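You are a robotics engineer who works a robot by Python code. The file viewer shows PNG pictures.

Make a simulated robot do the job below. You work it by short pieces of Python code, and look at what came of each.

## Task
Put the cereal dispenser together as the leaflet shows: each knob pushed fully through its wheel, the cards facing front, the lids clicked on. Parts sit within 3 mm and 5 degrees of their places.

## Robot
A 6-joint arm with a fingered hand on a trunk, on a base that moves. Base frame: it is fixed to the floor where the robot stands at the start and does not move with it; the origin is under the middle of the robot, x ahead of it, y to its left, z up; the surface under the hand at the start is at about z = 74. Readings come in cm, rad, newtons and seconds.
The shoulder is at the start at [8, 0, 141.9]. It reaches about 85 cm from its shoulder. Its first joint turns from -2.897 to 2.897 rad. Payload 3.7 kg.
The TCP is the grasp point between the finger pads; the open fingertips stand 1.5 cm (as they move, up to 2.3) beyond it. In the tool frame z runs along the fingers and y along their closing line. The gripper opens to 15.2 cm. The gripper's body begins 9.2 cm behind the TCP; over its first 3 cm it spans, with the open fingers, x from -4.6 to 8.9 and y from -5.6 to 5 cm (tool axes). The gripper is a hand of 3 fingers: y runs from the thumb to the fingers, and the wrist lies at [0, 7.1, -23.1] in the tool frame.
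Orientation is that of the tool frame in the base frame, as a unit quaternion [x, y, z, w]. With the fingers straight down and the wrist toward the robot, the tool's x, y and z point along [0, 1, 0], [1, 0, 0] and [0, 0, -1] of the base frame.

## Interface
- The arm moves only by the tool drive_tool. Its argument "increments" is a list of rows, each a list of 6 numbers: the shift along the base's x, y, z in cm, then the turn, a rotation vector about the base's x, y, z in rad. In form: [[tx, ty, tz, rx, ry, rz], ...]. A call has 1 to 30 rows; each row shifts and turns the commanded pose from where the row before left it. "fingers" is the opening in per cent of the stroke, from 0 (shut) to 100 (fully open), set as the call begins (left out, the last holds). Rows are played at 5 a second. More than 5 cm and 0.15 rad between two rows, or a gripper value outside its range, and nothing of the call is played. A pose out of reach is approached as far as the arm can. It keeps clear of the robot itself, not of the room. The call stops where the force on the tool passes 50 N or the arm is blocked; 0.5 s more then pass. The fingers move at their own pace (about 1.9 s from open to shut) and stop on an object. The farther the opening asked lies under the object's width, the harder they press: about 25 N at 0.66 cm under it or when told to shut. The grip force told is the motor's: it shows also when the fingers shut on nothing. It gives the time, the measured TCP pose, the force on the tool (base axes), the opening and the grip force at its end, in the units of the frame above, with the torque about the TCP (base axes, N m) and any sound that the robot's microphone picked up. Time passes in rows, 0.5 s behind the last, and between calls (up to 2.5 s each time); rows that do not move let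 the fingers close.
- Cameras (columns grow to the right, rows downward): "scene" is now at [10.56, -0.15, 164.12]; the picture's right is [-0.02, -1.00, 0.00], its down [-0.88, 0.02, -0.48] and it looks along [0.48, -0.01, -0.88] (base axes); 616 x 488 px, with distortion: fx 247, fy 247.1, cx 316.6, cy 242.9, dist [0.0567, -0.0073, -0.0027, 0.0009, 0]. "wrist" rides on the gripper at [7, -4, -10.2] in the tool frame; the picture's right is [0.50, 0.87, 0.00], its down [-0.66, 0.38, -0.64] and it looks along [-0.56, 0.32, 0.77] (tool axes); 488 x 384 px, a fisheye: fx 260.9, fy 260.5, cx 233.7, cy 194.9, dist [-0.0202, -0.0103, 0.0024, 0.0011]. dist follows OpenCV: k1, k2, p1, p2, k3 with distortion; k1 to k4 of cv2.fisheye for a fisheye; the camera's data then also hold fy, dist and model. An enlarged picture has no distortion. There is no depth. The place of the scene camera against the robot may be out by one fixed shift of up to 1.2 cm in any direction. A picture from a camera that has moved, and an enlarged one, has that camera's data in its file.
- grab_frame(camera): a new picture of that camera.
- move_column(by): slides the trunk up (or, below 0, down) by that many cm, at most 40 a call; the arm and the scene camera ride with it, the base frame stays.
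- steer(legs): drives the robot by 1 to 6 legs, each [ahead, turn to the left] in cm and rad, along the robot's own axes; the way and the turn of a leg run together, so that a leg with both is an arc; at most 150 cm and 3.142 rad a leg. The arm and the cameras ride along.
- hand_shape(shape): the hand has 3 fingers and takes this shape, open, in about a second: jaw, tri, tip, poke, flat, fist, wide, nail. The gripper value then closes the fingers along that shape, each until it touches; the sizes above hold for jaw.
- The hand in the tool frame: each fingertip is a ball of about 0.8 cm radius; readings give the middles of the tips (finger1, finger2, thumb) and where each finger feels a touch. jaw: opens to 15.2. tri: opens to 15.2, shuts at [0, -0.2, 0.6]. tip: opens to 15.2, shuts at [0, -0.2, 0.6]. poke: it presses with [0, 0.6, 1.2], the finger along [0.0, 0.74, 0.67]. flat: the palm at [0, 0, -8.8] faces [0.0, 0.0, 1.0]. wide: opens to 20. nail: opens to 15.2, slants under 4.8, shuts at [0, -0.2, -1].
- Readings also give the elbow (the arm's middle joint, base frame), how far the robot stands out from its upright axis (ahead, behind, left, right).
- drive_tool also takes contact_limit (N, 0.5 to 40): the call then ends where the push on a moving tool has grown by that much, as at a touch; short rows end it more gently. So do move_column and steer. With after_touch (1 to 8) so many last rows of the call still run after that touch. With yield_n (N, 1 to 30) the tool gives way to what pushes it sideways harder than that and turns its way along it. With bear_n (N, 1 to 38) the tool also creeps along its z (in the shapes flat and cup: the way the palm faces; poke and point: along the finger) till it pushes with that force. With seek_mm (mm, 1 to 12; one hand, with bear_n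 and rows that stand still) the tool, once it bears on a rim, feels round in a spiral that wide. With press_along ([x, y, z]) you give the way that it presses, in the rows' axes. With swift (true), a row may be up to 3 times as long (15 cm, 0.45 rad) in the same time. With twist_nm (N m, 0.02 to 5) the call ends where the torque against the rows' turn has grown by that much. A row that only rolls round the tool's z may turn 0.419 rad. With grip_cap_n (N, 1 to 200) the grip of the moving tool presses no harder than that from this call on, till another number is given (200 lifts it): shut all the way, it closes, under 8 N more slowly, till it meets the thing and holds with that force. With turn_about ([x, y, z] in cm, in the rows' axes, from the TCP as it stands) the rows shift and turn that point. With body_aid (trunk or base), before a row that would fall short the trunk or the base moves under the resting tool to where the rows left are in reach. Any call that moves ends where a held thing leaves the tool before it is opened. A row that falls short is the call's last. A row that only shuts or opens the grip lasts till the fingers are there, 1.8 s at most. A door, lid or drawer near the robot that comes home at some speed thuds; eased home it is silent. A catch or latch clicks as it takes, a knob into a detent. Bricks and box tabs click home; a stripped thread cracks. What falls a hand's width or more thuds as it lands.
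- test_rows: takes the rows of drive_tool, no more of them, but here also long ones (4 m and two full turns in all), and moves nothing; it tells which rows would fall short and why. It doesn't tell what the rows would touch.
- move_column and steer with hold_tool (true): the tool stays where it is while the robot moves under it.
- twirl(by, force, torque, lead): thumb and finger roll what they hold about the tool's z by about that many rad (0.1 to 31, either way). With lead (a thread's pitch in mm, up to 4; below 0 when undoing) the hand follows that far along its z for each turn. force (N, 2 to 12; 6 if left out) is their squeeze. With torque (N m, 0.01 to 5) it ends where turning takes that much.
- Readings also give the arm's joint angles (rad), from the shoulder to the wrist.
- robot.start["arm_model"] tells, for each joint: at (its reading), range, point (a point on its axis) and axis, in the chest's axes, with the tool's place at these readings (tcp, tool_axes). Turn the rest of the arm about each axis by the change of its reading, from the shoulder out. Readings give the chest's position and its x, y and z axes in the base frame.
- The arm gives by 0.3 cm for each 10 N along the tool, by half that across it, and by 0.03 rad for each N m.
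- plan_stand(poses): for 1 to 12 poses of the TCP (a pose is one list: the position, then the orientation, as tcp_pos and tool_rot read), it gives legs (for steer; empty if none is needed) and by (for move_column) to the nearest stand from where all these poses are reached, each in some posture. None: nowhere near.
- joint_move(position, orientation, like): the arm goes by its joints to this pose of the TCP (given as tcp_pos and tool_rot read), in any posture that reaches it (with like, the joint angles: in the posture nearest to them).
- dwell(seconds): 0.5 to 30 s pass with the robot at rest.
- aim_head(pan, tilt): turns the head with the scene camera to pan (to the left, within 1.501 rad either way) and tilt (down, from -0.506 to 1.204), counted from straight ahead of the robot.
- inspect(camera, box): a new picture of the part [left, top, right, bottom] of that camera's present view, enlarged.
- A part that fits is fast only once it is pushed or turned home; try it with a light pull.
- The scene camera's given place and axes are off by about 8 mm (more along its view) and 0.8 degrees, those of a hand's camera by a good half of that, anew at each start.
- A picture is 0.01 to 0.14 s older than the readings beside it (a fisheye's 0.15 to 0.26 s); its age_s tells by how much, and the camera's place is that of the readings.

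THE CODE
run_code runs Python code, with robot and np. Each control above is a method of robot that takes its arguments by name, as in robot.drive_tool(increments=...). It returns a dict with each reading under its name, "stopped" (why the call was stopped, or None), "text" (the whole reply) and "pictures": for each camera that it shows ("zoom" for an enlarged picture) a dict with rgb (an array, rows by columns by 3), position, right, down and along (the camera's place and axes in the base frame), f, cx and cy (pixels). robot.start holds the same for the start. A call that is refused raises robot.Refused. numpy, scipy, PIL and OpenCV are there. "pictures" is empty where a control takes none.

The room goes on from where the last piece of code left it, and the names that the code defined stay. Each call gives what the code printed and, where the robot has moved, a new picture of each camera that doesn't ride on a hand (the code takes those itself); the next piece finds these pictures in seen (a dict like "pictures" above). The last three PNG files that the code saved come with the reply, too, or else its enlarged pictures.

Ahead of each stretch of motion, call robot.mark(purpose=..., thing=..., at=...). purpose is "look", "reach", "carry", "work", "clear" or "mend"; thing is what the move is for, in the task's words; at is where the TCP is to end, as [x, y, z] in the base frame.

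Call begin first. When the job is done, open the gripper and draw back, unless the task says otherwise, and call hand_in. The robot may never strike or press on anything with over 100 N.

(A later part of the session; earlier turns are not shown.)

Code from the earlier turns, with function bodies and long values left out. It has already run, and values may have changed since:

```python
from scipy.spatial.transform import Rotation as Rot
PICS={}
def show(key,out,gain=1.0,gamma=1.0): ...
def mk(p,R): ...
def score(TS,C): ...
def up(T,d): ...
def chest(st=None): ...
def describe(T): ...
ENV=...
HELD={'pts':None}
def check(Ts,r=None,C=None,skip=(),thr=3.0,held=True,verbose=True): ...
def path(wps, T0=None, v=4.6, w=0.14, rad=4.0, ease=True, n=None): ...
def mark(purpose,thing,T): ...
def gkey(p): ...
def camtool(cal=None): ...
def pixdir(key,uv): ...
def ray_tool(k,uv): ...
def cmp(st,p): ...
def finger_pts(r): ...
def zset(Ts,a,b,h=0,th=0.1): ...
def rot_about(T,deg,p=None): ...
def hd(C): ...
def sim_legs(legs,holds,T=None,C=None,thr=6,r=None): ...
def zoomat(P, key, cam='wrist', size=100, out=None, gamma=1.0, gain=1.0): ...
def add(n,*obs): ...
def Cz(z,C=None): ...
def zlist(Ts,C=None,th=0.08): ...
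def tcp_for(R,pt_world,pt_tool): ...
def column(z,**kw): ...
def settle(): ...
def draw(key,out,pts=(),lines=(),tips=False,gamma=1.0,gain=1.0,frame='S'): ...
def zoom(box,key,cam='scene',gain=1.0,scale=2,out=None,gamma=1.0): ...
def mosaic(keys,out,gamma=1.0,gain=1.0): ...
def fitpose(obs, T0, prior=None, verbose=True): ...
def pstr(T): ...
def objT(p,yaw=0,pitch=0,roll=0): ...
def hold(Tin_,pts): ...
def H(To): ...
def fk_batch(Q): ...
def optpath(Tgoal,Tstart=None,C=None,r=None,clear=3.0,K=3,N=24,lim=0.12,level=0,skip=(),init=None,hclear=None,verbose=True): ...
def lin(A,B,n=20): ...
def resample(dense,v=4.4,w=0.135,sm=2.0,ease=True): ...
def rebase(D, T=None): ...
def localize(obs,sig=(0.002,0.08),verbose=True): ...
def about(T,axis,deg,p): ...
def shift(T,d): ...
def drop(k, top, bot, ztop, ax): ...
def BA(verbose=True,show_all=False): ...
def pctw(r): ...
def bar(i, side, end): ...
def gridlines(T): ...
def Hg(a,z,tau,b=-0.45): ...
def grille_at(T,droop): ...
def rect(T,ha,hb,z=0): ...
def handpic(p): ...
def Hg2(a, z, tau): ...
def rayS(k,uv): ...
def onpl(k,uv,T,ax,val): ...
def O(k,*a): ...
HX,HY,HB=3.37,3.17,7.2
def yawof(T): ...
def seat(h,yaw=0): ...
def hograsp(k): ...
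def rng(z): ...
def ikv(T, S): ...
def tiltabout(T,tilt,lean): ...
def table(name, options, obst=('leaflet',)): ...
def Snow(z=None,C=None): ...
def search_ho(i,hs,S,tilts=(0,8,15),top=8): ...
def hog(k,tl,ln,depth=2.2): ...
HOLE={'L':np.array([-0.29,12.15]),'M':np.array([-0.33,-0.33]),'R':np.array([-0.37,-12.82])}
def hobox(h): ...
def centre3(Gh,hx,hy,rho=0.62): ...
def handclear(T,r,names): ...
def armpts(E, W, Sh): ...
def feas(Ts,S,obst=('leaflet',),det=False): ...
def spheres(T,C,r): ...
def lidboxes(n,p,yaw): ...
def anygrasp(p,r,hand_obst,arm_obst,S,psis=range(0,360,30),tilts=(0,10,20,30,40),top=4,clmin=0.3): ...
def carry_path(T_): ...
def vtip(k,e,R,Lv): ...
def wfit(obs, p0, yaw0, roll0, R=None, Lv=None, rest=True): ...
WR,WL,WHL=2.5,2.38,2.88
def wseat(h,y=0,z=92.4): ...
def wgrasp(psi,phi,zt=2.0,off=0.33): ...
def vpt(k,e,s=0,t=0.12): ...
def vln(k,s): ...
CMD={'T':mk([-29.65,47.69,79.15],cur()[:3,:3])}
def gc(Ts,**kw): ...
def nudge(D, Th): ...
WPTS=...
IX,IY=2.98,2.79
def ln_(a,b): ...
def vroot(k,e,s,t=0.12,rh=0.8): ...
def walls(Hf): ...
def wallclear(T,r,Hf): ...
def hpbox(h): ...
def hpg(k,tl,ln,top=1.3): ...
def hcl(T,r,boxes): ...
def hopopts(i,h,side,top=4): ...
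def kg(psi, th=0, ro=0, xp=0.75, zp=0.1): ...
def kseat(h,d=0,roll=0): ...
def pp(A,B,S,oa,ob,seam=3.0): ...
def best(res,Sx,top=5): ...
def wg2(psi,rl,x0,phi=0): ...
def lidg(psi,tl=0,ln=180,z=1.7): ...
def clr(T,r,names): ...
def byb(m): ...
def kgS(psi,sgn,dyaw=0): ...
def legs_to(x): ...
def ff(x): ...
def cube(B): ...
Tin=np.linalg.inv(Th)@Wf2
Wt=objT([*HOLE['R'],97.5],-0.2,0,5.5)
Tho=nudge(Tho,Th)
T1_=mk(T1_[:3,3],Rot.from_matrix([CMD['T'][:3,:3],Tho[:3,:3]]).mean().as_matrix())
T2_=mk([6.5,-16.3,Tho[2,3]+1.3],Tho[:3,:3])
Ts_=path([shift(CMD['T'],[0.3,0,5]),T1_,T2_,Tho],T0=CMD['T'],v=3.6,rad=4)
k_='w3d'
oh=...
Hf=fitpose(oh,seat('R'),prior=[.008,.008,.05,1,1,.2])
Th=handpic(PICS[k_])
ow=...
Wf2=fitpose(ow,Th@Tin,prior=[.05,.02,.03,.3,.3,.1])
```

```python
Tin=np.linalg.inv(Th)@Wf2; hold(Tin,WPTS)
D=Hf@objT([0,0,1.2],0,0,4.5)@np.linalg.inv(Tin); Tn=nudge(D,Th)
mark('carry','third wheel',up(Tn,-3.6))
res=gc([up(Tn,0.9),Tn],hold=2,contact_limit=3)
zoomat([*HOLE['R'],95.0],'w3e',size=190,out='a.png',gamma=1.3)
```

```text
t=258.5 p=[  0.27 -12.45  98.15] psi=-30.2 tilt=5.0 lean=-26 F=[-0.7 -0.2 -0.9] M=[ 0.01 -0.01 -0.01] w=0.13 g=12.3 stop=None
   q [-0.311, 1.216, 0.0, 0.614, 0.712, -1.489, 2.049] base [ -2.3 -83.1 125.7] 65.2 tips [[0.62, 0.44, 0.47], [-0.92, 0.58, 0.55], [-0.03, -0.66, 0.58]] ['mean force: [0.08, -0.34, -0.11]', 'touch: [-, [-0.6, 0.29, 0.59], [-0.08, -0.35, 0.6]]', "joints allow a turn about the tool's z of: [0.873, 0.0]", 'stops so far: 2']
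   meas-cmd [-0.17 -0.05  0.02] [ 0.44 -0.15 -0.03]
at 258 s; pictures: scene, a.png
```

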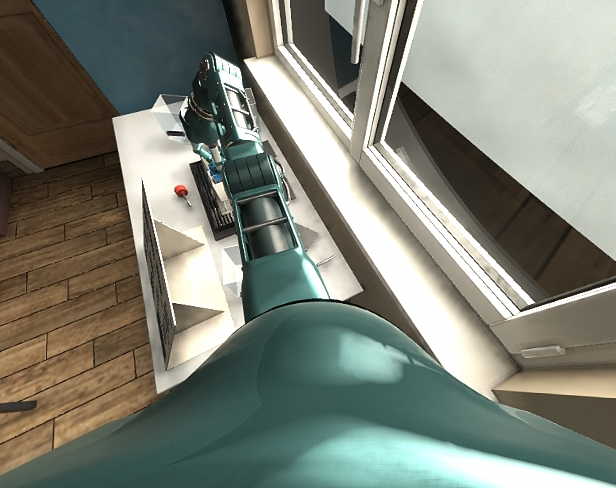

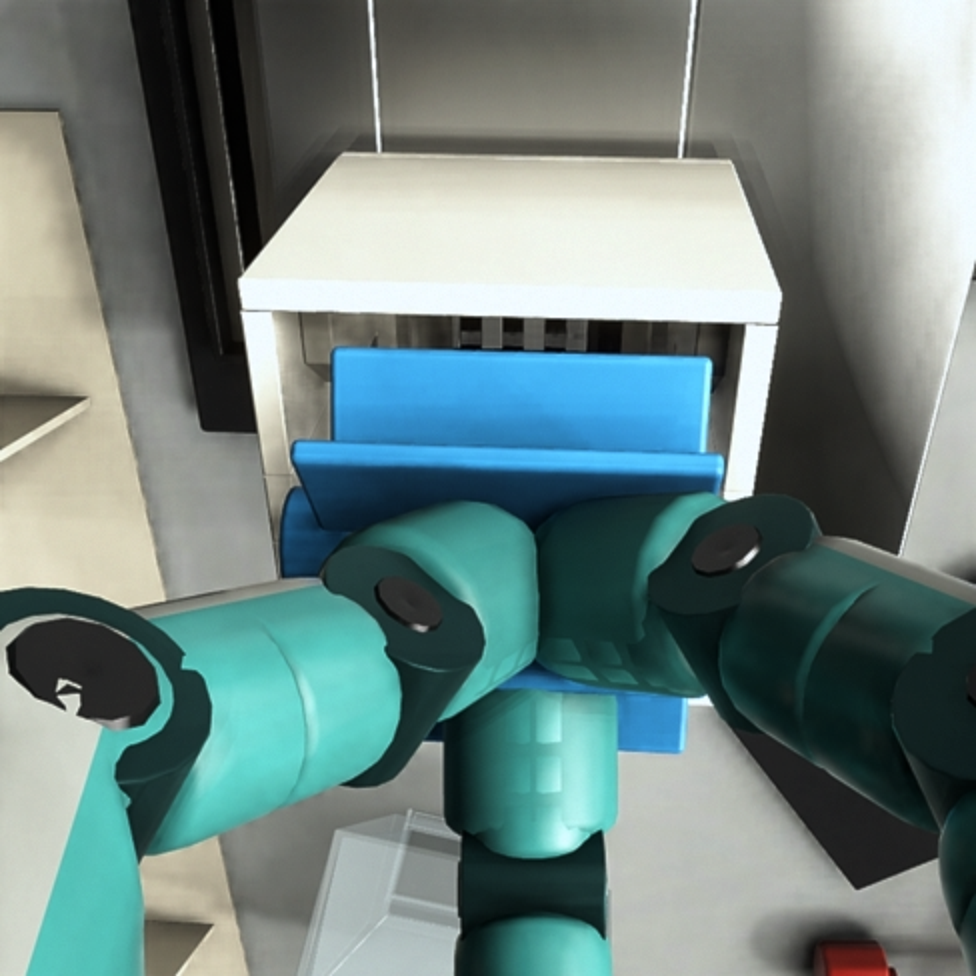

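```python
k_='w3e'
oh=O(k_,((239,278),[-HX,HY,0]),((782,293),[HX,HY,0]),((272,311),[-IX,IY,0]),((746,323),[IX,IY,0]),((344,153),[-HX,HY,-HB]),((731,160),[HX,HY,-HB]),((275,570),ln_([-HX,HY,0],[-HX,-HY,0])),((754,490),ln_([HX,HY,0],[HX,-HY,0])),((727,470),ln_([IX,IY,0],[IX,-IY,0])),((700,705),ln_([-HX,-HY,0],[HX,-HY,0])))
Hf=fitpose(oh,Hf,prior=[.008,.008,.05,1,1,.2])
Th=handpic(PICS[k_])
ow=O(k_,((293,451),vpt(1,-1)),((723,464),vpt(1,1)),((333,353),vpt(2,-1)),((711,362),vpt(2,1)),((684,747),vpt(5,1)),((540,681),vln(0,0)))
Wf2=fitpose(ow,Th@Tin,prior=[.05,.02,.03,.3,.3,.1])
print('expected',pstr(Th@Tin)); print('rel',pstr(np.linalg.inv(Hf)@Wf2))
Tin=np.linalg.inv(Th)@Wf2; hold(Tin,WPTS)
for z_ in (-2.0,-2.2,-2.4,-2.6):
    D=Hf@objT([0,0,z_],0,0,4.5)@np.linalg.inv(Tin); print(z_,describe(D),wallclear(D,0.9,Hf),wallclear(D,1.2,Hf),score(D,chest())[0])
```

```text
fit p=[ -0.23 -12.85  94.52] yaw=-0.26 pitch=-0.04 roll=-0.32 res [1.1, 0.6, 1.0, 0.2, 1.1, 0.5, 2.7, 1.4, 0.7, 1.1] sd deg [0.18 0.2  0.19] cm [0.01 0.02 0.04]
fit p=[ -0.04 -12.76  95.76] yaw=0.13 pitch=-0.19 roll=4.71 res [0.5, 0.2, 1.3, 1.7, 0.8, 0.4] sd deg [0.45 0.49 0.29] cm [0.01 0.02 0.04]
expected p=[ -0.03 -12.78  95.73] yaw=0.15 pitch=-0.08 roll=4.63
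rel p=[0.2  0.09 1.24] yaw=0.39 pitch=-0.15 roll=5.03
-2.0 p=[  0.15 -12.57  95.07] psi=-30.7 tilt=4.8 lean=-17 [0.19, 0.98, 0.75, 0.34] [0.04, 0.87, 0.66, 0.21] 0.06339204351744812
-2.2 p=[  0.15 -12.57  94.87] psi=-30.7 tilt=4.8 lean=-17 [0.01, 0.84, 0.63, 0.17] [-0.11, 0.73, 0.54, 0.07] 0.06072390851748537
-2.4 p=[  0.15 -12.57  94.67] psi=-30.7 tilt=4.8 lean=-17 [-0.16, 0.72, 0.53, 0.01] [-0.24, 0.58, 0.43, -0.11] 0.05799043566248727
-2.6 p=[  0.15 -12.57  94.47] psi=-30.7 tilt=4.8 lean=-17 [-0.31, 0.61, 0.46, -0.12] [-0.43, 0.45, 0.34, -0.29] 0.05519171401605405
at 258 s; pictures: none, as the robot has not moved
```

```python
D=Hf@objT([0.0,0,0.95],0,0,5.2)@np.linalg.inv(Tin); Tn=nudge(D,Th)
res=gc([Tn],hold=2,contact_limit=3)
zoomat([*HOLE['R'],95.0],'w3f',size=190,out='a.png',gamma=1.3)
```

```text
t=259.6 p=[  0.14 -12.52  97.81] psi=-30.9 tilt=4.9 lean=-24 F=[-0.6  0.1  0.1] M=[ 0.02 -0.01  0.04] w=0.13 g=12.1 stop=None
   q [-0.316, 1.196, 0.0, 0.649, 0.707, -1.492, 2.068] base [ -2.3 -83.1 125.7] 65.2 tips [[0.62, 0.44, 0.47], [-0.92, 0.58, 0.55], [-0.03, -0.66, 0.58]] ['mean force: [-0.15, -0.09, -0.45]', 'touch: [-, [-0.54, 0.25, 0.57], [-0.15, -0.38, 0.55]]', "joints allow a turn about the tool's z of: [0.873, -0.175]", 'stops so far: 2']
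   meas-cmd [-0.11 -0.03 -0.03] [ 0.08 -0.27 -0.35]
at 260 s; pictures: scene, a.png
```

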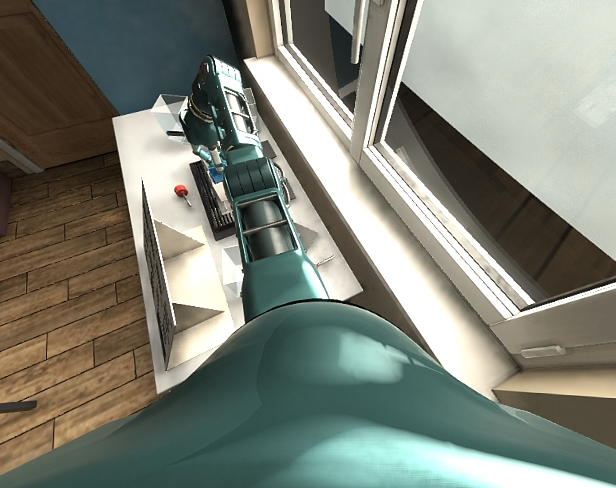

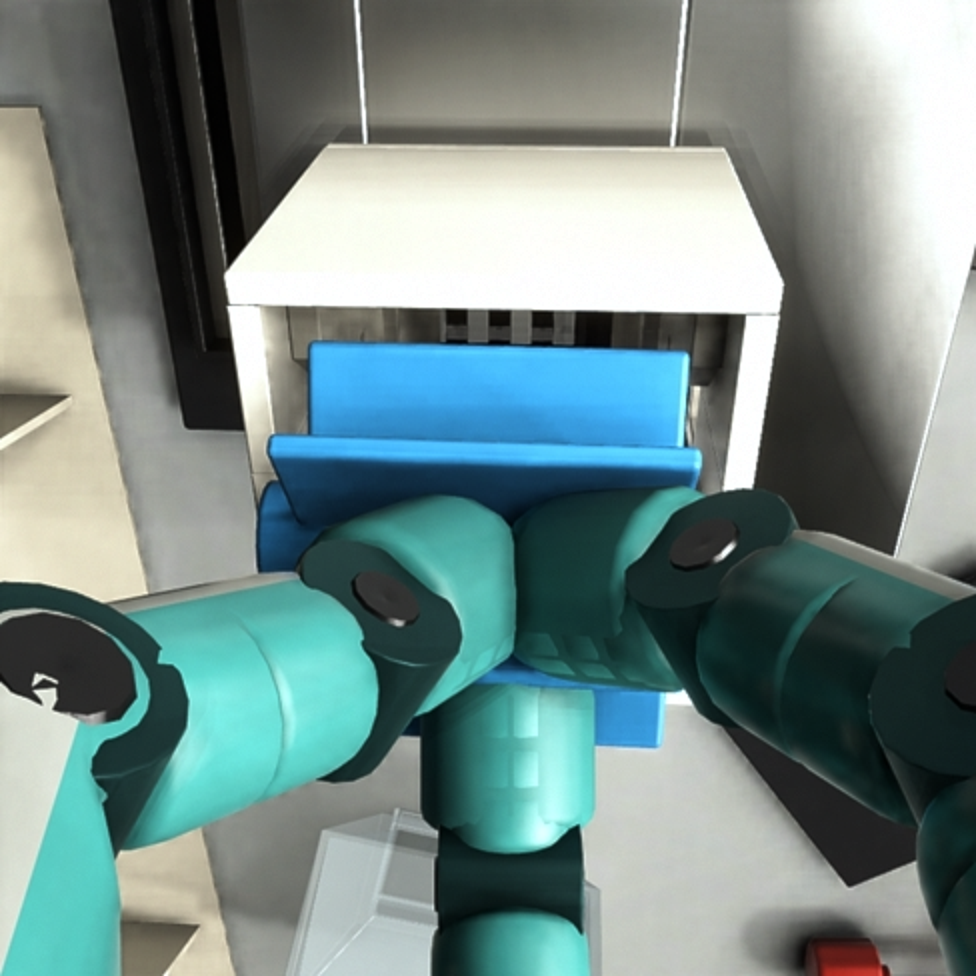

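```python
k_='w3f'
oh=O(k_,((225,273),[-HX,HY,0]),((784,283),[HX,HY,0]),((259,305),[-IX,IY,0]),((746,314),[IX,IY,0]),((328,144),[-HX,HY,-HB]),((725,149),[HX,HY,-HB]),((752,485),ln_([HX,HY,0],[HX,-HY,0])),((724,470),ln_([IX,IY,0],[IX,-IY,0])),((680,704),ln_([-HX,-HY,0],[HX,-HY,0])))
Hf=fitpose(oh,Hf,prior=[.008,.008,.05,1,1,.2]); Th=handpic(PICS[k_]); rel=np.linalg.inv(Hf)@Th@Tin; print('rel',pstr(rel))
assert abs(rel[0,3])<0.1
Tn=shift(CMD['T'],[-0.5*rel[0,3],-rel[1,3],-2.3-rel[2,3]])
res=gc(lin(CMD['T'],Tn,5)[1:],hold=2,contact_limit=2.5)
zoomat([*HOLE['R'],94.0],'w3g',size=230,out='a.png',gamma=1.0)
```

```text
fit p=[ -0.22 -12.88  94.49] yaw=-0.32 pitch=0.01 roll=-0.24 res [0.4, 0.6, 1.0, 0.3, 0.5, 0.8, 0.0, 0.3, 1.1] sd deg [0.18 0.2  0.19] cm [0.01 0.02 0.04]
rel p=[-0.04 -0.03  0.94] yaw=-0.07 pitch=-0.16 roll=4.99
t=261.8 p=[  0.19 -12.63  94.5 ] psi=-30.9 tilt=4.9 lean=-24 F=[-0.2 -0.5 -0.6] M=[ 0.02 -0.02 -0.03] w=0.12 g=11.9 stop=None
   q [-0.314, 1.169, 0.0, 0.581, 0.714, -1.422, 2.005] base [ -2.3 -83.1 125.7] 65.2 tips [[0.62, 0.44, 0.47], [-0.92, 0.58, 0.55], [-0.03, -0.66, 0.58]] ['mean force: [0.11, 0.07, -0.22]', 'touch: [-, [-0.51, 0.39, 0.55], [-0.17, -0.31, 0.52]]', "joints allow a turn about the tool's z of: [0.873, 0.0]", 'stops so far: 2']
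   meas-cmd [-0.08 -0.17 -0.1 ] [ 0.08 -0.27 -0.35]
at 262 s; pictures: scene, a.png
```

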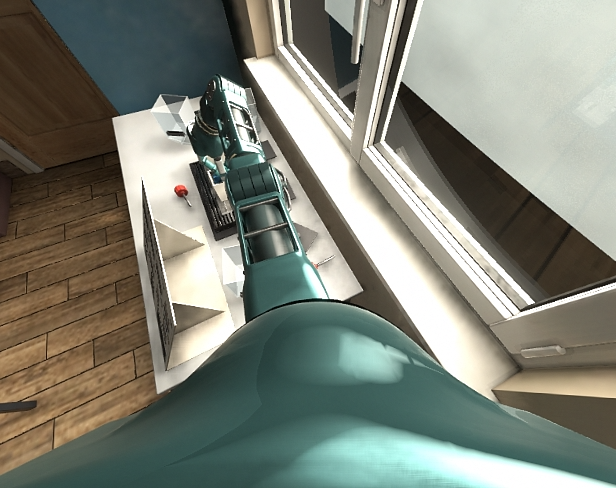

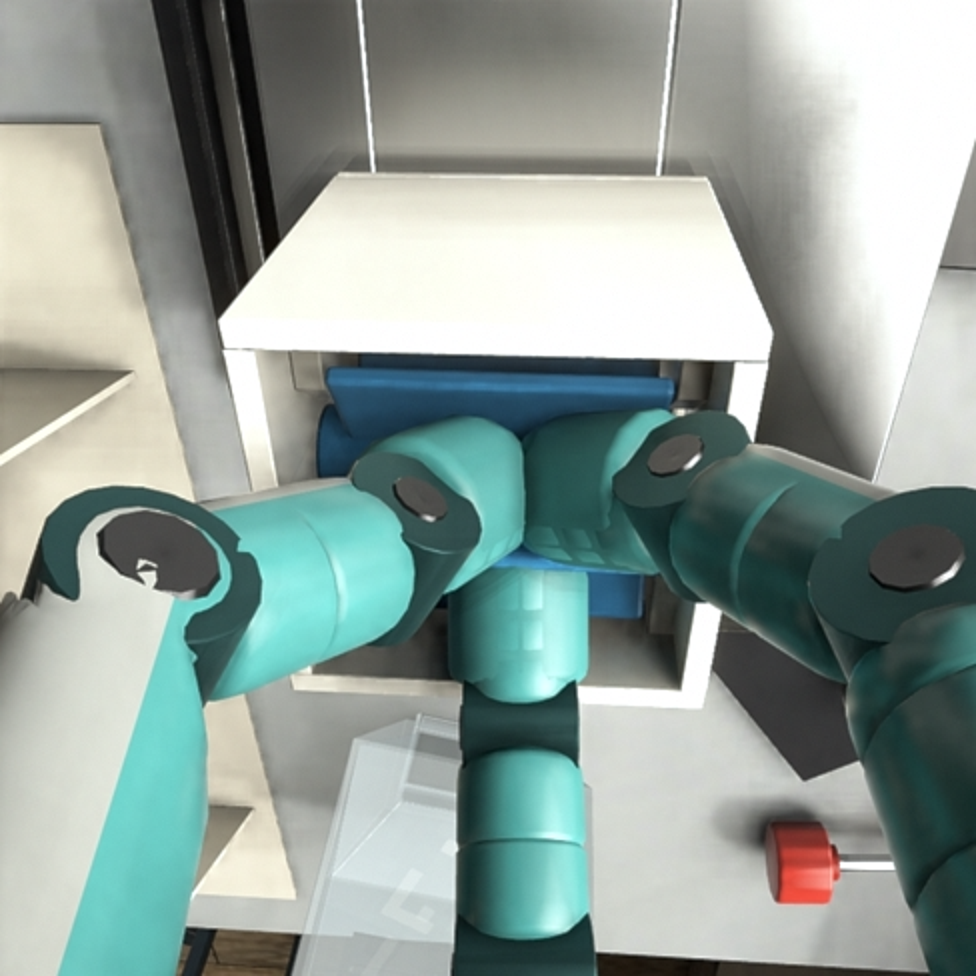

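```python
k_='w3g'
oh=O(k_,((219,320),[-HX,HY,0]),((773,333),[HX,HY,0]),((255,350),[-IX,IY,0]),((734,361),[IX,IY,0]),((340,172),[-HX,HY,-HB]),((708,178),[HX,HY,-HB]),((702,709),[HX,-HY,0]),((681,689),[IX,-IY,0]),((294,689),[-HX,-HY,0]))
Hf=fitpose(oh,Hf,prior=[.008,.008,.05,1,1,.2]); Th=handpic(PICS[k_])
ow=O(k_,((327,377),vpt(1,-1)),((673,387),vpt(1,1)),((642,613),vpt(5,1)),((530,562),vln(0,0)))
Wf2=fitpose(ow,Th@Tin,prior=[.03,.02,.03,.3,.3,.06])
print('rel',pstr(np.linalg.inv(Hf)@Th@Tin),'|',pstr(np.linalg.inv(Hf)@Wf2),wallclear(Th,0.9,Hf),wallclear(Th,1.25,Hf))
```

```text
fit p=[ -0.3  -12.98  94.38] yaw=-0.25 pitch=-0.16 roll=-0.07 res [0.6, 1.1, 0.8, 0.5, 0.5, 1.5, 0.2, 1.8, 0.8] sd deg [0.18 0.2  0.16] cm [0.01 0.02 0.03]
fit p=[ -0.28 -13.01  92.02] yaw=-0.35 pitch=-0.22 roll=5.39 res [0.2, 0.3, 0.4, 0.1] sd deg [0.81 0.86 0.41] cm [0.03 0.04 0.05]
rel p=[ 0.01 -0.04 -2.36] yaw=-0.19 pitch=-0.03 roll=4.83 | p=[ 0.01 -0.02 -2.36] yaw=-0.09 pitch=-0.07 roll=5.46 [-0.13, 0.76, 0.61, -0.01] [-0.26, 0.61, 0.49, -0.13]
at 262 s; pictures: none, as the robot has not moved
```

```python
mark('clear','third wheel',up(CMD['T'],5))
res=gc([CMD['T']]*3,r=1.22); HELD['pts']=None
zoomat([*HOLE['R'],94.0],'w3h',size=230,out='a.png',gamma=0.8)
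```

```text
t=263.1 p=[  0.18 -12.63  94.51] psi=-30.9 tilt=4.9 lean=-24 F=[ 0.4  0.3 -0.1] M=[-0.01 -0.02 -0.01] w=0.96 g=0.0 stop=None
   q [-0.314, 1.171, 0.0, 0.581, 0.714, -1.421, 2.005] base [ -2.3 -83.1 125.7] 65.2 tips [[0.86, 0.51, 0.46], [-1.2, 0.73, 0.63], [-0.09, -0.93, 0.48]] ['mean force: [-0.02, 0.4, 0.12]', 'touch: [-, [-2.04, 1.15, 0.39], -]', "joints allow a turn about the tool's z of: [0.873, 0.0]", 'stops so far: 2']
   meas-cmd [-0.09 -0.16 -0.09] [ 0.08 -0.27 -0.35]
at 263 s; pictures: scene, a.png
```

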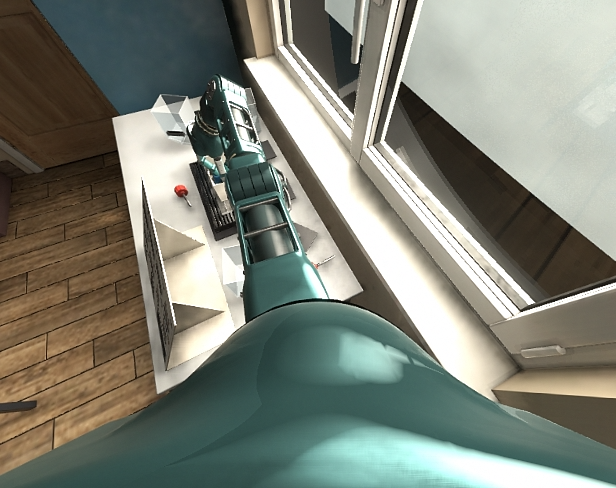

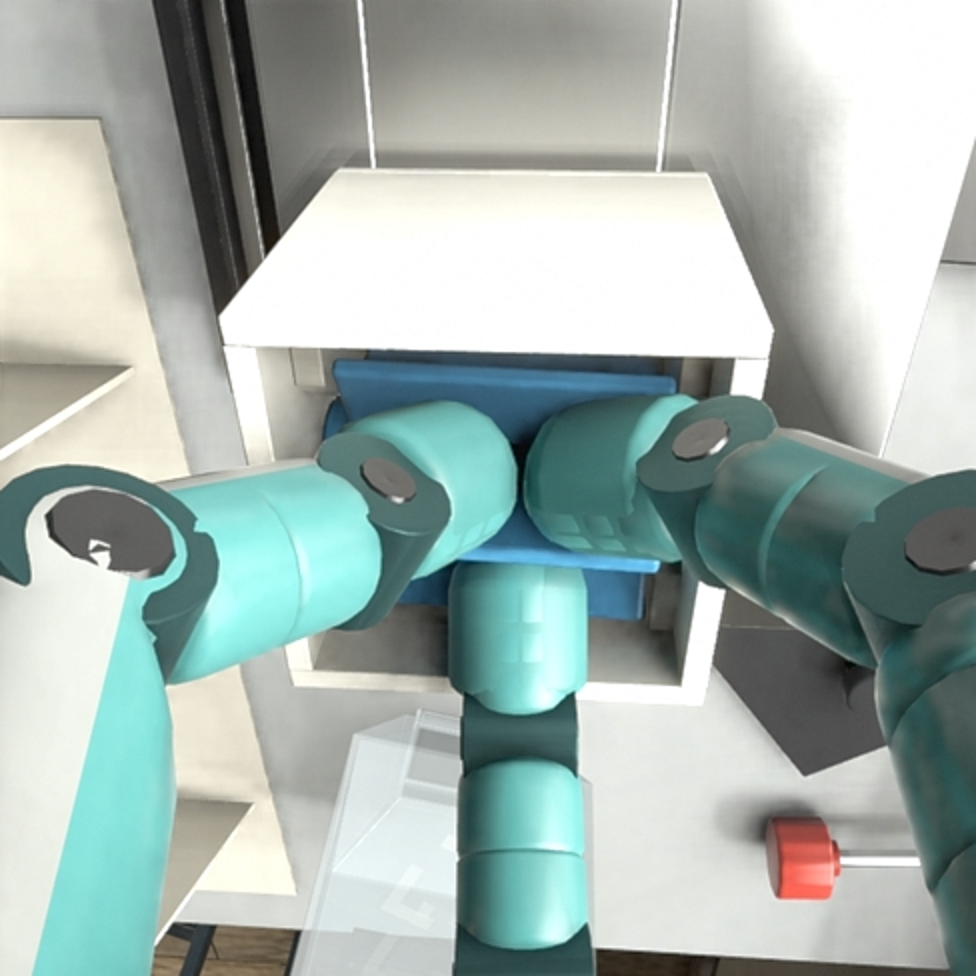

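```python
zoomat([*HOLE['R'],93.5],'w3i',size=150,out='a.png',gamma=0.7)
print(PICS['w3i'].get('age_s'))
```

```text
0.193
at 263 s; pictures: a.png
```

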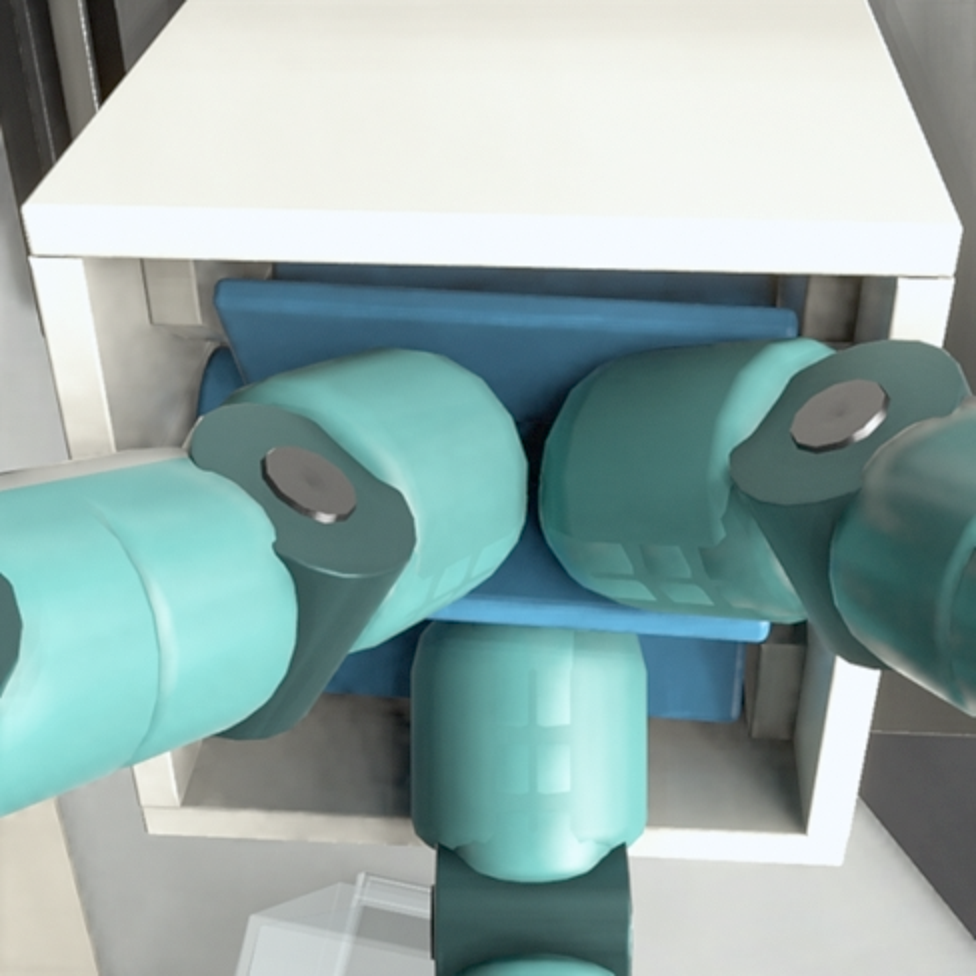

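```python
k_='w3i'
oh=O(k_,((22,208),[-HX,HY,0]),((963,229),[HX,HY,0]),((83,257),[-IX,IY,0]),((897,277),[IX,IY,0]),((842,865),[HX,-HY,0]),((806,833),[IX,-IY,0]),((148,834),[-HX,-HY,0]),((181,806),[-IX,-IY,0]))
Hf=fitpose(oh,Hf,prior=[.008,.008,.05,1,1,.2]); Th=handpic(PICS[k_])
ow=O(k_,((216,294),vpt(1,-1)),((797,324),vpt(1,1)),((768,631),vpt(0,1)),((741,712),vpt(5,1)),((480,606),vln(0,0)),((370,687),vln(5,0)))
Wf2=fitpose(ow,Th@Tin,prior=[.2,.2,.2,.5,.5,.5])
rel=np.linalg.inv(Hf)@Wf2; print(pstr(rel),'hub ends',(rel@[-2.8,0,0,1])[:3].round(2),(rel@[2.8,0,0,1])[:3].round(2))
for uv in [(148,262),(153,325),(195,327),(192,262)]: print('L',uv,onpl(k_,uv,Hf,0,-2.98),onpl(k_,uv,Hf,0,-2.58))
for uv in [(800,644),(762,643),(754,738),(794,740),(858,280),(852,340),(806,280)]: print('R',uv,onpl(k_,uv,Hf,0,2.98),onpl(k_,uv,Hf,0,2.58))
circ=lambda T,x,R:[((T@[x,R*np.cos(a),R*np.sin(a),1])[:3],(T@[x,R*np.cos(a+.32),R*np.sin(a+.32),1])[:3],(255,0,0)) for a in np.arange(0,6.3,.32)]
draw(k_,'a.png',lines=rect(Hf,HX,HY)+rect(Hf,IX,IY)+[tuple((Wf2@[*v,1])[:3] for v in vln(k,0)) for k in (0,1,2,5)]+circ(Wf2,-2.88,0.8)+circ(Wf2,2.88,0.8),gamma=0.7)
show('w3d','b.png',gamma=0.8)
```

```text
fit p=[ -0.3  -12.99  94.38] yaw=-0.29 pitch=-0.00 roll=0.20 res [0.7, 1.4, 1.1, 0.7, 0.2, 1.6, 1.0, 1.0] sd deg [0.19 0.23 0.11] cm [0.01 0.01 0.02]
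fit p=[ -0.21 -13.09  91.93] yaw=-0.85 pitch=-2.38 roll=3.97 res [0.9, 0.6, 1.9, 1.1, 3.2, 1.3] sd deg [0.39 0.53 0.28] cm [0.02 0.03 0.04]
p=[ 0.09 -0.11 -2.45] yaw=-0.55 pitch=-2.38 roll=3.77 hub ends [-2.7  -0.08 -2.57] [ 2.89 -0.14 -2.34]
L (148, 262) [-2.98  2.08 -1.54] [-2.58  2.65 -0.27]
L (153, 325) [-2.98  1.57 -1.42] [-2.58  2.19 -0.15]
L (195, 327) [-2.98  0.92 -2.69] [-2.58  1.62 -1.3 ]
L (192, 262) [-2.98  1.49 -2.89] [-2.58  2.12 -1.47]
R (800, 644) [ 2.98 -1.92 -1.81] [ 2.58 -0.15  0.53]
R (762, 643) [ 2.98 -3.94 -4.48] [ 2.58 -1.79 -1.64]
R (754, 738) [ 2.98 -5.16 -4.12] [ 2.58 -2.78 -1.35]
R (794, 740) [ 2.98 -2.78 -1.34] [ 2.58 -0.84  0.91]
R (858, 280) [ 2.98  2.05 -1.6 ] [2.58 3.08 0.7 ]
R (852, 340) [ 2.98  1.57 -1.46] [2.58 2.69 0.82]
R (806, 280) [ 2.98  0.67 -4.66] [ 2.58  1.95 -1.78]
at 263 s; pictures: a.png, b.png
```

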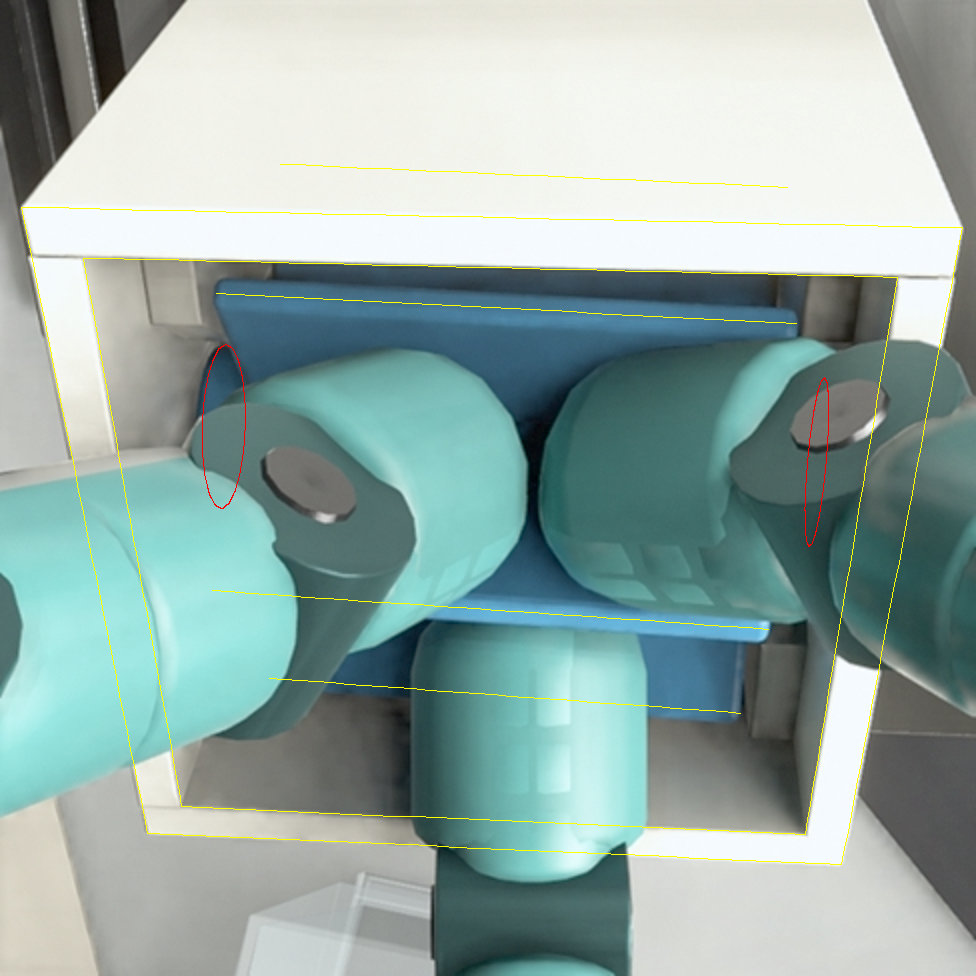

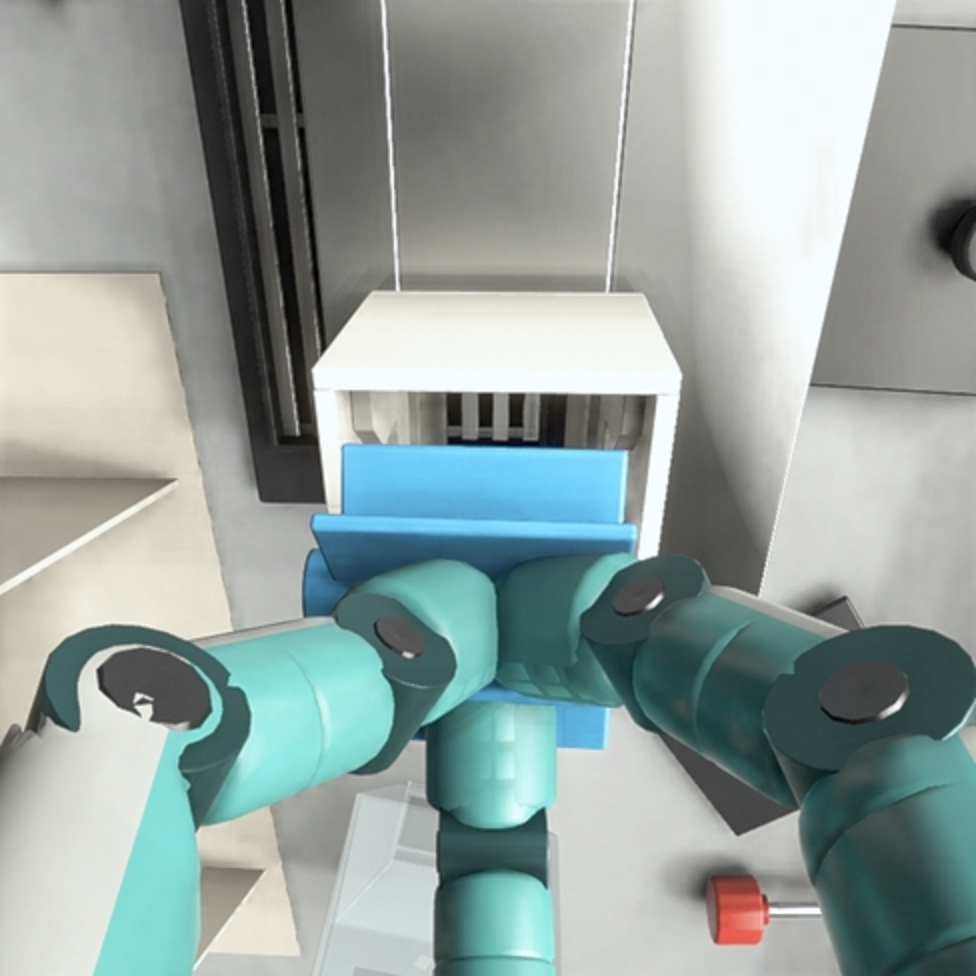

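```python
mark('mend','third wheel',shift(CMD['T'],[-0.15,0,-0.3]))
res=gc([CMD['T']]*3,fingers=0,grip_cap_n=12)
zoomat([*HOLE['R'],93.5],'w3j',size=150,out='a.png',gamma=0.7)
```

```text
t=264.2 p=[  0.18 -12.65  94.49] psi=-30.9 tilt=4.9 lean=-24 F=[-0.5 -0.6  0.3] M=[0.04 0.01 0.  ] w=0.08 g=11.5 stop=None
   q [-0.314, 1.169, 0.0, 0.581, 0.714, -1.422, 2.005] base [ -2.3 -83.1 125.7] 65.2 tips [[0.59, 0.4, 0.51], [-0.93, 0.63, 0.64], [-0.01, -0.73, 0.61]] ['mean force: [0.17, 0.13, 0.13]', 'touch: [[0.19, 0.34, 0.6], [-0.44, 0.37, 0.58], [-0.1, -0.22, 0.55]]', "joints allow a turn about the tool's z of: [0.873, 0.0]", 'stops so far: 2']
   meas-cmd [-0.1  -0.18 -0.11] [ 0.08 -0.27 -0.35]
at 264 s; pictures: scene, a.png
```

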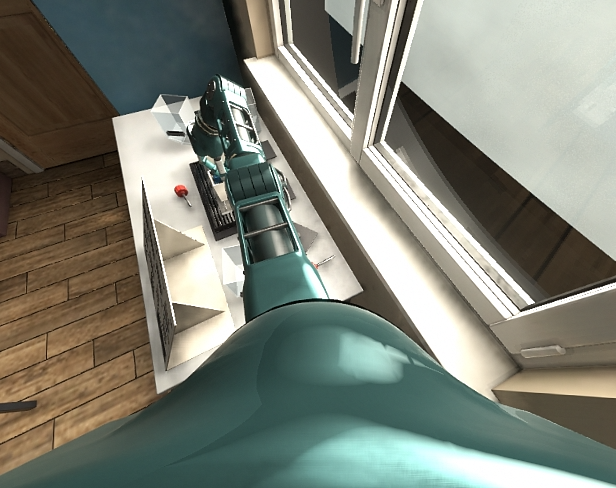

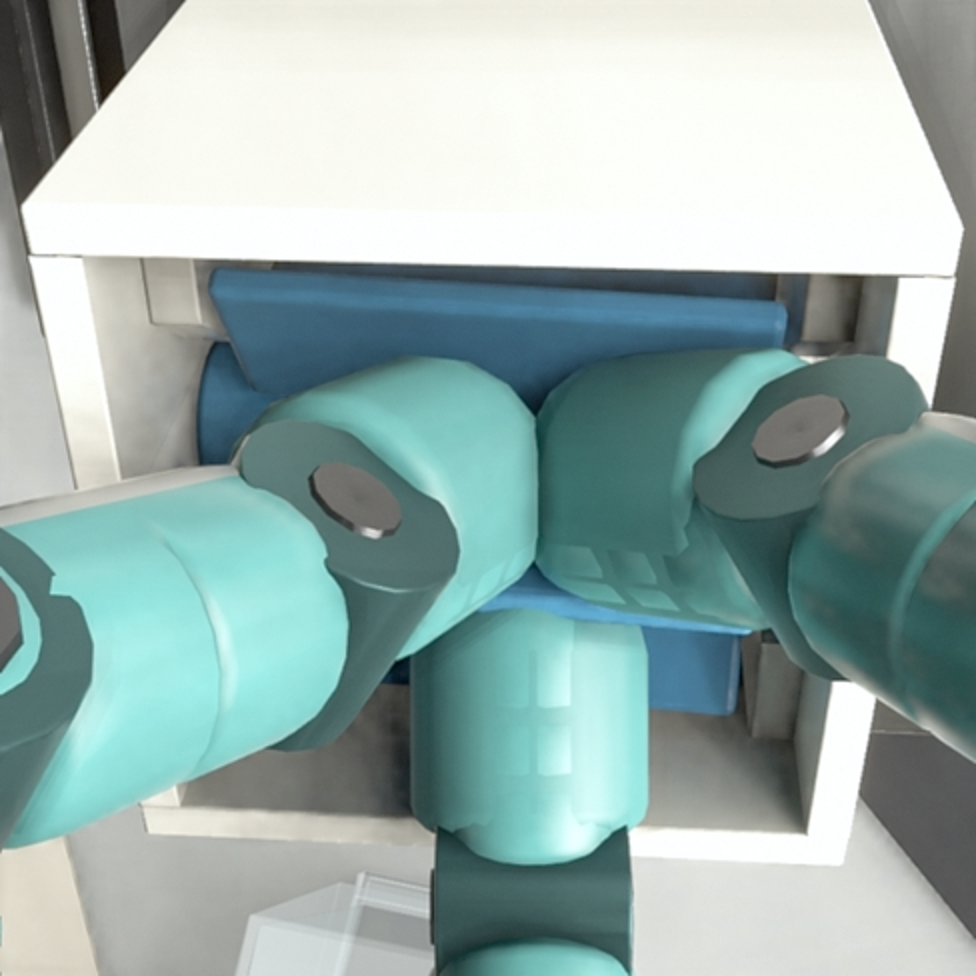

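```python
k_='w3j'
oh=O(k_,((22,207),[-HX,HY,0]),((964,228),[HX,HY,0]),((82,256),[-IX,IY,0]),((897,276),[IX,IY,0]),((842,865),[HX,-HY,0]),((806,833),[IX,-IY,0]),((148,833),[-HX,-HY,0]),((181,805),[-IX,-IY,0]))
Hf=fitpose(oh,Hf,prior=[.008,.008,.05,1,1,.2]); Th=handpic(PICS[k_])
ow=O(k_,((211,285),vpt(1,-1)),((787,318),vpt(1,1)),((736,705),vpt(5,1)),((530,598),vln(0,0)),((660,620),vln(0,0)),((398,676),vln(5,0)))
Wf2=fitpose(ow,Wf2,prior=[.2,.2,.2,.5,.5,.5])
rel=np.linalg.inv(Hf)@Wf2; print(pstr(rel),'hub ends',(rel@[-2.88,0,0,1])[:3].round(2),(rel@[2.88,0,0,1])[:3].round(2),'low vane',(rel@[-WL,0,-WR,1])[:3].round(2),(rel@[WL,0,-WR,1])[:3].round(2))
Tin=np.linalg.inv(Th)@Wf2
for p_,z_ in ((-2,-2.7),(-1,-2.7),(0,-2.7)):
    D=Hf@objT([-0.03,0,z_],0,p_,4.5)@np.linalg.inv(Tin); print(describe(D),(D-Th)[:3,3].round(2),wallclear(D,0.9,Hf))
print(wallclear(Th,0.9,Hf))
```

```text
fit p=[ -0.31 -13.    94.37] yaw=-0.29 pitch=-0.04 roll=0.27 res [1.1, 1.4, 1.3, 1.3, 0.6, 1.1, 0.9, 1.0] sd deg [0.19 0.23 0.11] cm [0.01 0.01 0.02]
fit p=[ -0.24 -13.08  91.79] yaw=-0.52 pitch=-4.12 roll=4.63 res [1.6, 0.7, 0.3, 6.4, 4.9, 0.5] sd deg [0.39 0.64 0.29] cm [0.02 0.03 0.04]
p=[ 0.07 -0.09 -2.57] yaw=-0.21 pitch=-4.08 roll=4.36 hub ends [-2.8  -0.07 -2.78] [ 2.94 -0.1  -2.37] low vane [-2.13  0.11 -5.23] [ 2.62  0.1  -4.89]
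p=[  0.08 -12.69  94.42] psi=-30.6 tilt=6.9 lean=-18 [ 0.    0.08 -0.14] [-0.31, 0.73, 0.43, -0.04]
p=[  0.13 -12.69  94.41] psi=-30.6 tilt=7.8 lean=-16 [ 0.05  0.08 -0.15] [-0.38, 0.8, 0.41, -0.04]
p=[  0.18 -12.69  94.4 ] psi=-30.6 tilt=8.8 lean=-14 [ 0.1   0.08 -0.16] [-0.45, 0.87, 0.38, -0.05]
[-0.13, 0.75, 0.59, 0.01]
at 264 s; pictures: none, as the robot has not moved
```

```python
D=Hf@objT([-0.08,-0.02,-2.5],0,-1.0,4.5)@np.linalg.inv(Tin); Tn=nudge(D,Th); print((D-Th)[:3,3].round(2),wallclear(D,0.9,Hf),score(D,chest())[0])
res=gc(lin(CMD['T'],Tn,2)[1:],hold=2,contact_limit=3)
zoomat([*HOLE['R'],93.5],'w3k',size=150,out='a.png',gamma=0.7)
```

```text
[-0.    0.06  0.05] [-0.19, 0.88, 0.51, 0.09] 0.07551634918995517
t=265.2 p=[  0.21 -12.51  94.77] psi=-30.6 tilt=7.9 lean=-15 F=[-0.2 -1.   0.7] M=[-0.02 -0.01  0.  ] w=0.09 g=12.0 stop=None
   q [-0.293, 1.194, 0.0, 0.511, 0.778, -1.403, 1.965] base [ -2.3 -83.1 125.7] 65.2 tips [[0.59, 0.4, 0.51], [-0.93, 0.63, 0.64], [-0.01, -0.73, 0.61]] ['mean force: [-0.1, -0.32, 0.18]', 'touch: [-, [-0.52, 0.31, 0.67], -]', "joints allow a turn about the tool's z of: [0.873, 0.0]", 'stops so far: 2']
   meas-cmd [-0.06 -0.11  0.12] [-0.03 -0.25 -0.24]
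at 265 s; pictures: scene, a.png
```

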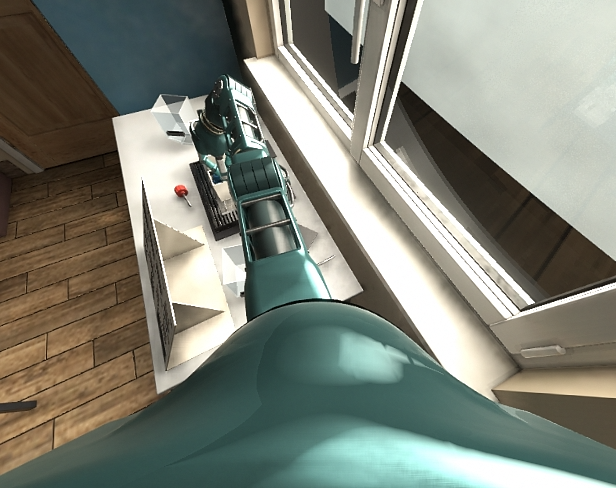

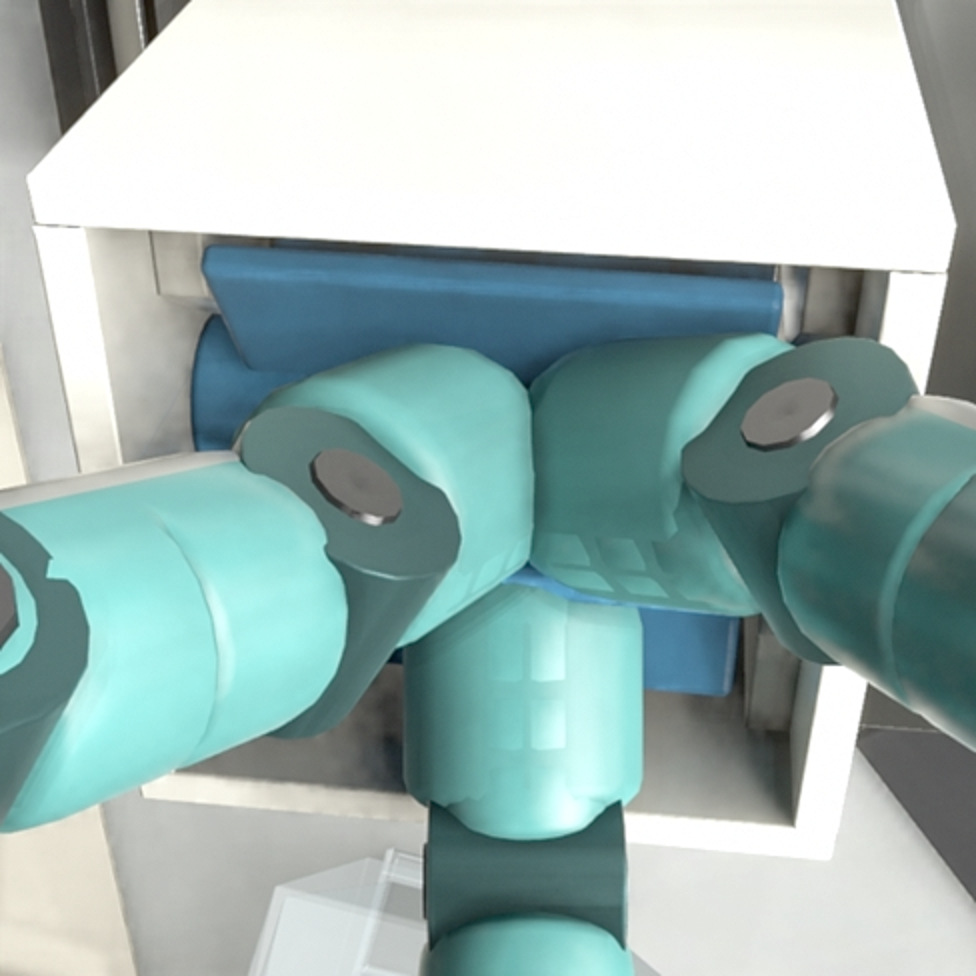

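```python
k_='w3k'
oh=O(k_,((27,177),[-HX,HY,0]),((957,229),[HX,HY,0]),((84,226),[-IX,IY,0]),((892,270),[IX,IY,0]),((832,860),[HX,-HY,0]),((797,826),[IX,-IY,0]),((143,798),[-HX,-HY,0]))
Hf=fitpose(oh,Hf,prior=[.008,.008,.05,1,1,.2]); Th=handpic(PICS[k_])
ow=O(k_,((204,262),vpt(1,-1)),((781,297),vpt(1,1)),((728,688),vpt(5,1)),((530,577),vln(0,0)),((395,655),vln(5,0)))
Wf2=fitpose(ow,Th@Tin,prior=[.1,.1,.1,.3,.3,.3])
for W_ in (Th@Tin,Wf2):
    rel=np.linalg.inv(Hf)@W_; print(pstr(rel),'hub ends',(rel@[-2.88,0,0,1])[:3].round(2),(rel@[2.88,0,0,1])[:3].round(2),'low vane',(rel@[-WL,0,-WR,1])[:3].round(2),(rel@[WL,0,-WR,1])[:3].round(2))
print(wallclear(Th,0.9,Hf),[wallclear(up(Th,-d),0.9,Hf) for d in (0.2,0.3,0.4)])
```

```text
fit p=[ -0.34 -12.85  94.39] yaw=-0.38 pitch=-0.09 roll=0.33 res [0.9, 4.5, 2.7, 2.4, 0.5, 2.6, 1.3] sd deg [0.2  0.25 0.11] cm [0.01 0.01 0.02]
fit p=[ -0.4  -12.89  91.84] yaw=-0.37 pitch=-0.85 roll=3.83 res [3.1, 2.3, 2.0, 4.7, 1.2] sd deg [0.42 0.68 0.29] cm [0.02 0.03 0.04]
p=[-0.05 -0.02 -2.5 ] yaw=0.18 pitch=-0.87 roll=4.31 hub ends [-2.93 -0.03 -2.54] [ 2.82 -0.01 -2.46] low vane [-2.4   0.16 -5.03] [ 2.36  0.17 -4.96]
p=[-0.07 -0.06 -2.55] yaw=0.01 pitch=-0.75 roll=3.51 hub ends [-2.95 -0.06 -2.59] [ 2.81 -0.06 -2.51] low vane [-2.41  0.09 -5.08] [ 2.35  0.09 -5.01]
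[-0.21, 0.9, 0.49, 0.1] [[-0.37, 0.78, 0.41, -0.04], [-0.43, 0.73, 0.35, -0.11], [-0.49, 0.68, 0.3, -0.16]]
at 265 s; pictures: none, as the robot has not moved
```

```python
res=gc([up(CMD['T'],-0.12)],contact_limit=2)
mark('clear','third wheel',up(CMD['T'],5))
res=gc([CMD['T']]*3,r=1.28)
zoomat([*HOLE['R'],93.5],'w3l',size=150,out='a.png',gamma=0.7)
```

```text
t=265.8 p=[  0.13 -12.47  94.39] psi=-30.6 tilt=7.9 lean=-14 F=[ 0.5  0.1 -0.3] M=[-0.02 -0.04 -0.01] w=0.09 g=12.1 stop=None
   q [-0.293, 1.196, 0.0, 0.504, 0.778, -1.4, 1.962] base [ -2.3 -83.1 125.7] 65.2 tips [[0.59, 0.4, 0.51], [-0.93, 0.63, 0.64], [-0.01, -0.73, 0.61]] ['touch: [-, [-0.56, 0.35, 0.54], -]', "joints allow a turn about the tool's z of: [0.873, 0.0]", 'stops so far: 2']
   meas-cmd [-0.14 -0.07 -0.14] [-0.1  -0.16 -0.23]
t=267.4 p=[  0.19 -12.51  94.57] psi=-30.6 tilt=7.8 lean=-14 F=[-0.9  1.2  1. ] M=[-0.01 -0.   -0.03] w=0.9 g=0.0 stop=None
   q [-0.295, 1.196, 0.0, 0.504, 0.778, -1.4, 1.962] base [ -2.3 -83.1 125.7] 65.2 tips [[0.92, 0.49, 0.57], [-1.24, 0.69, 0.62], [-0.04, -1.15, 0.63]] ['mean force: [-0.18, 0.48, 0.03]', 'touch: [[2.37, 1.67, 0.11], [-2.68, 1.61, 0.3], -]', "joints allow a turn about the tool's z of: [0.873, 0.0]", 'stops so far: 2']
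   meas-cmd [-0.08 -0.1   0.04] [-0.19 -0.23 -0.22]
at 267 s; pictures: scene, a.png
```

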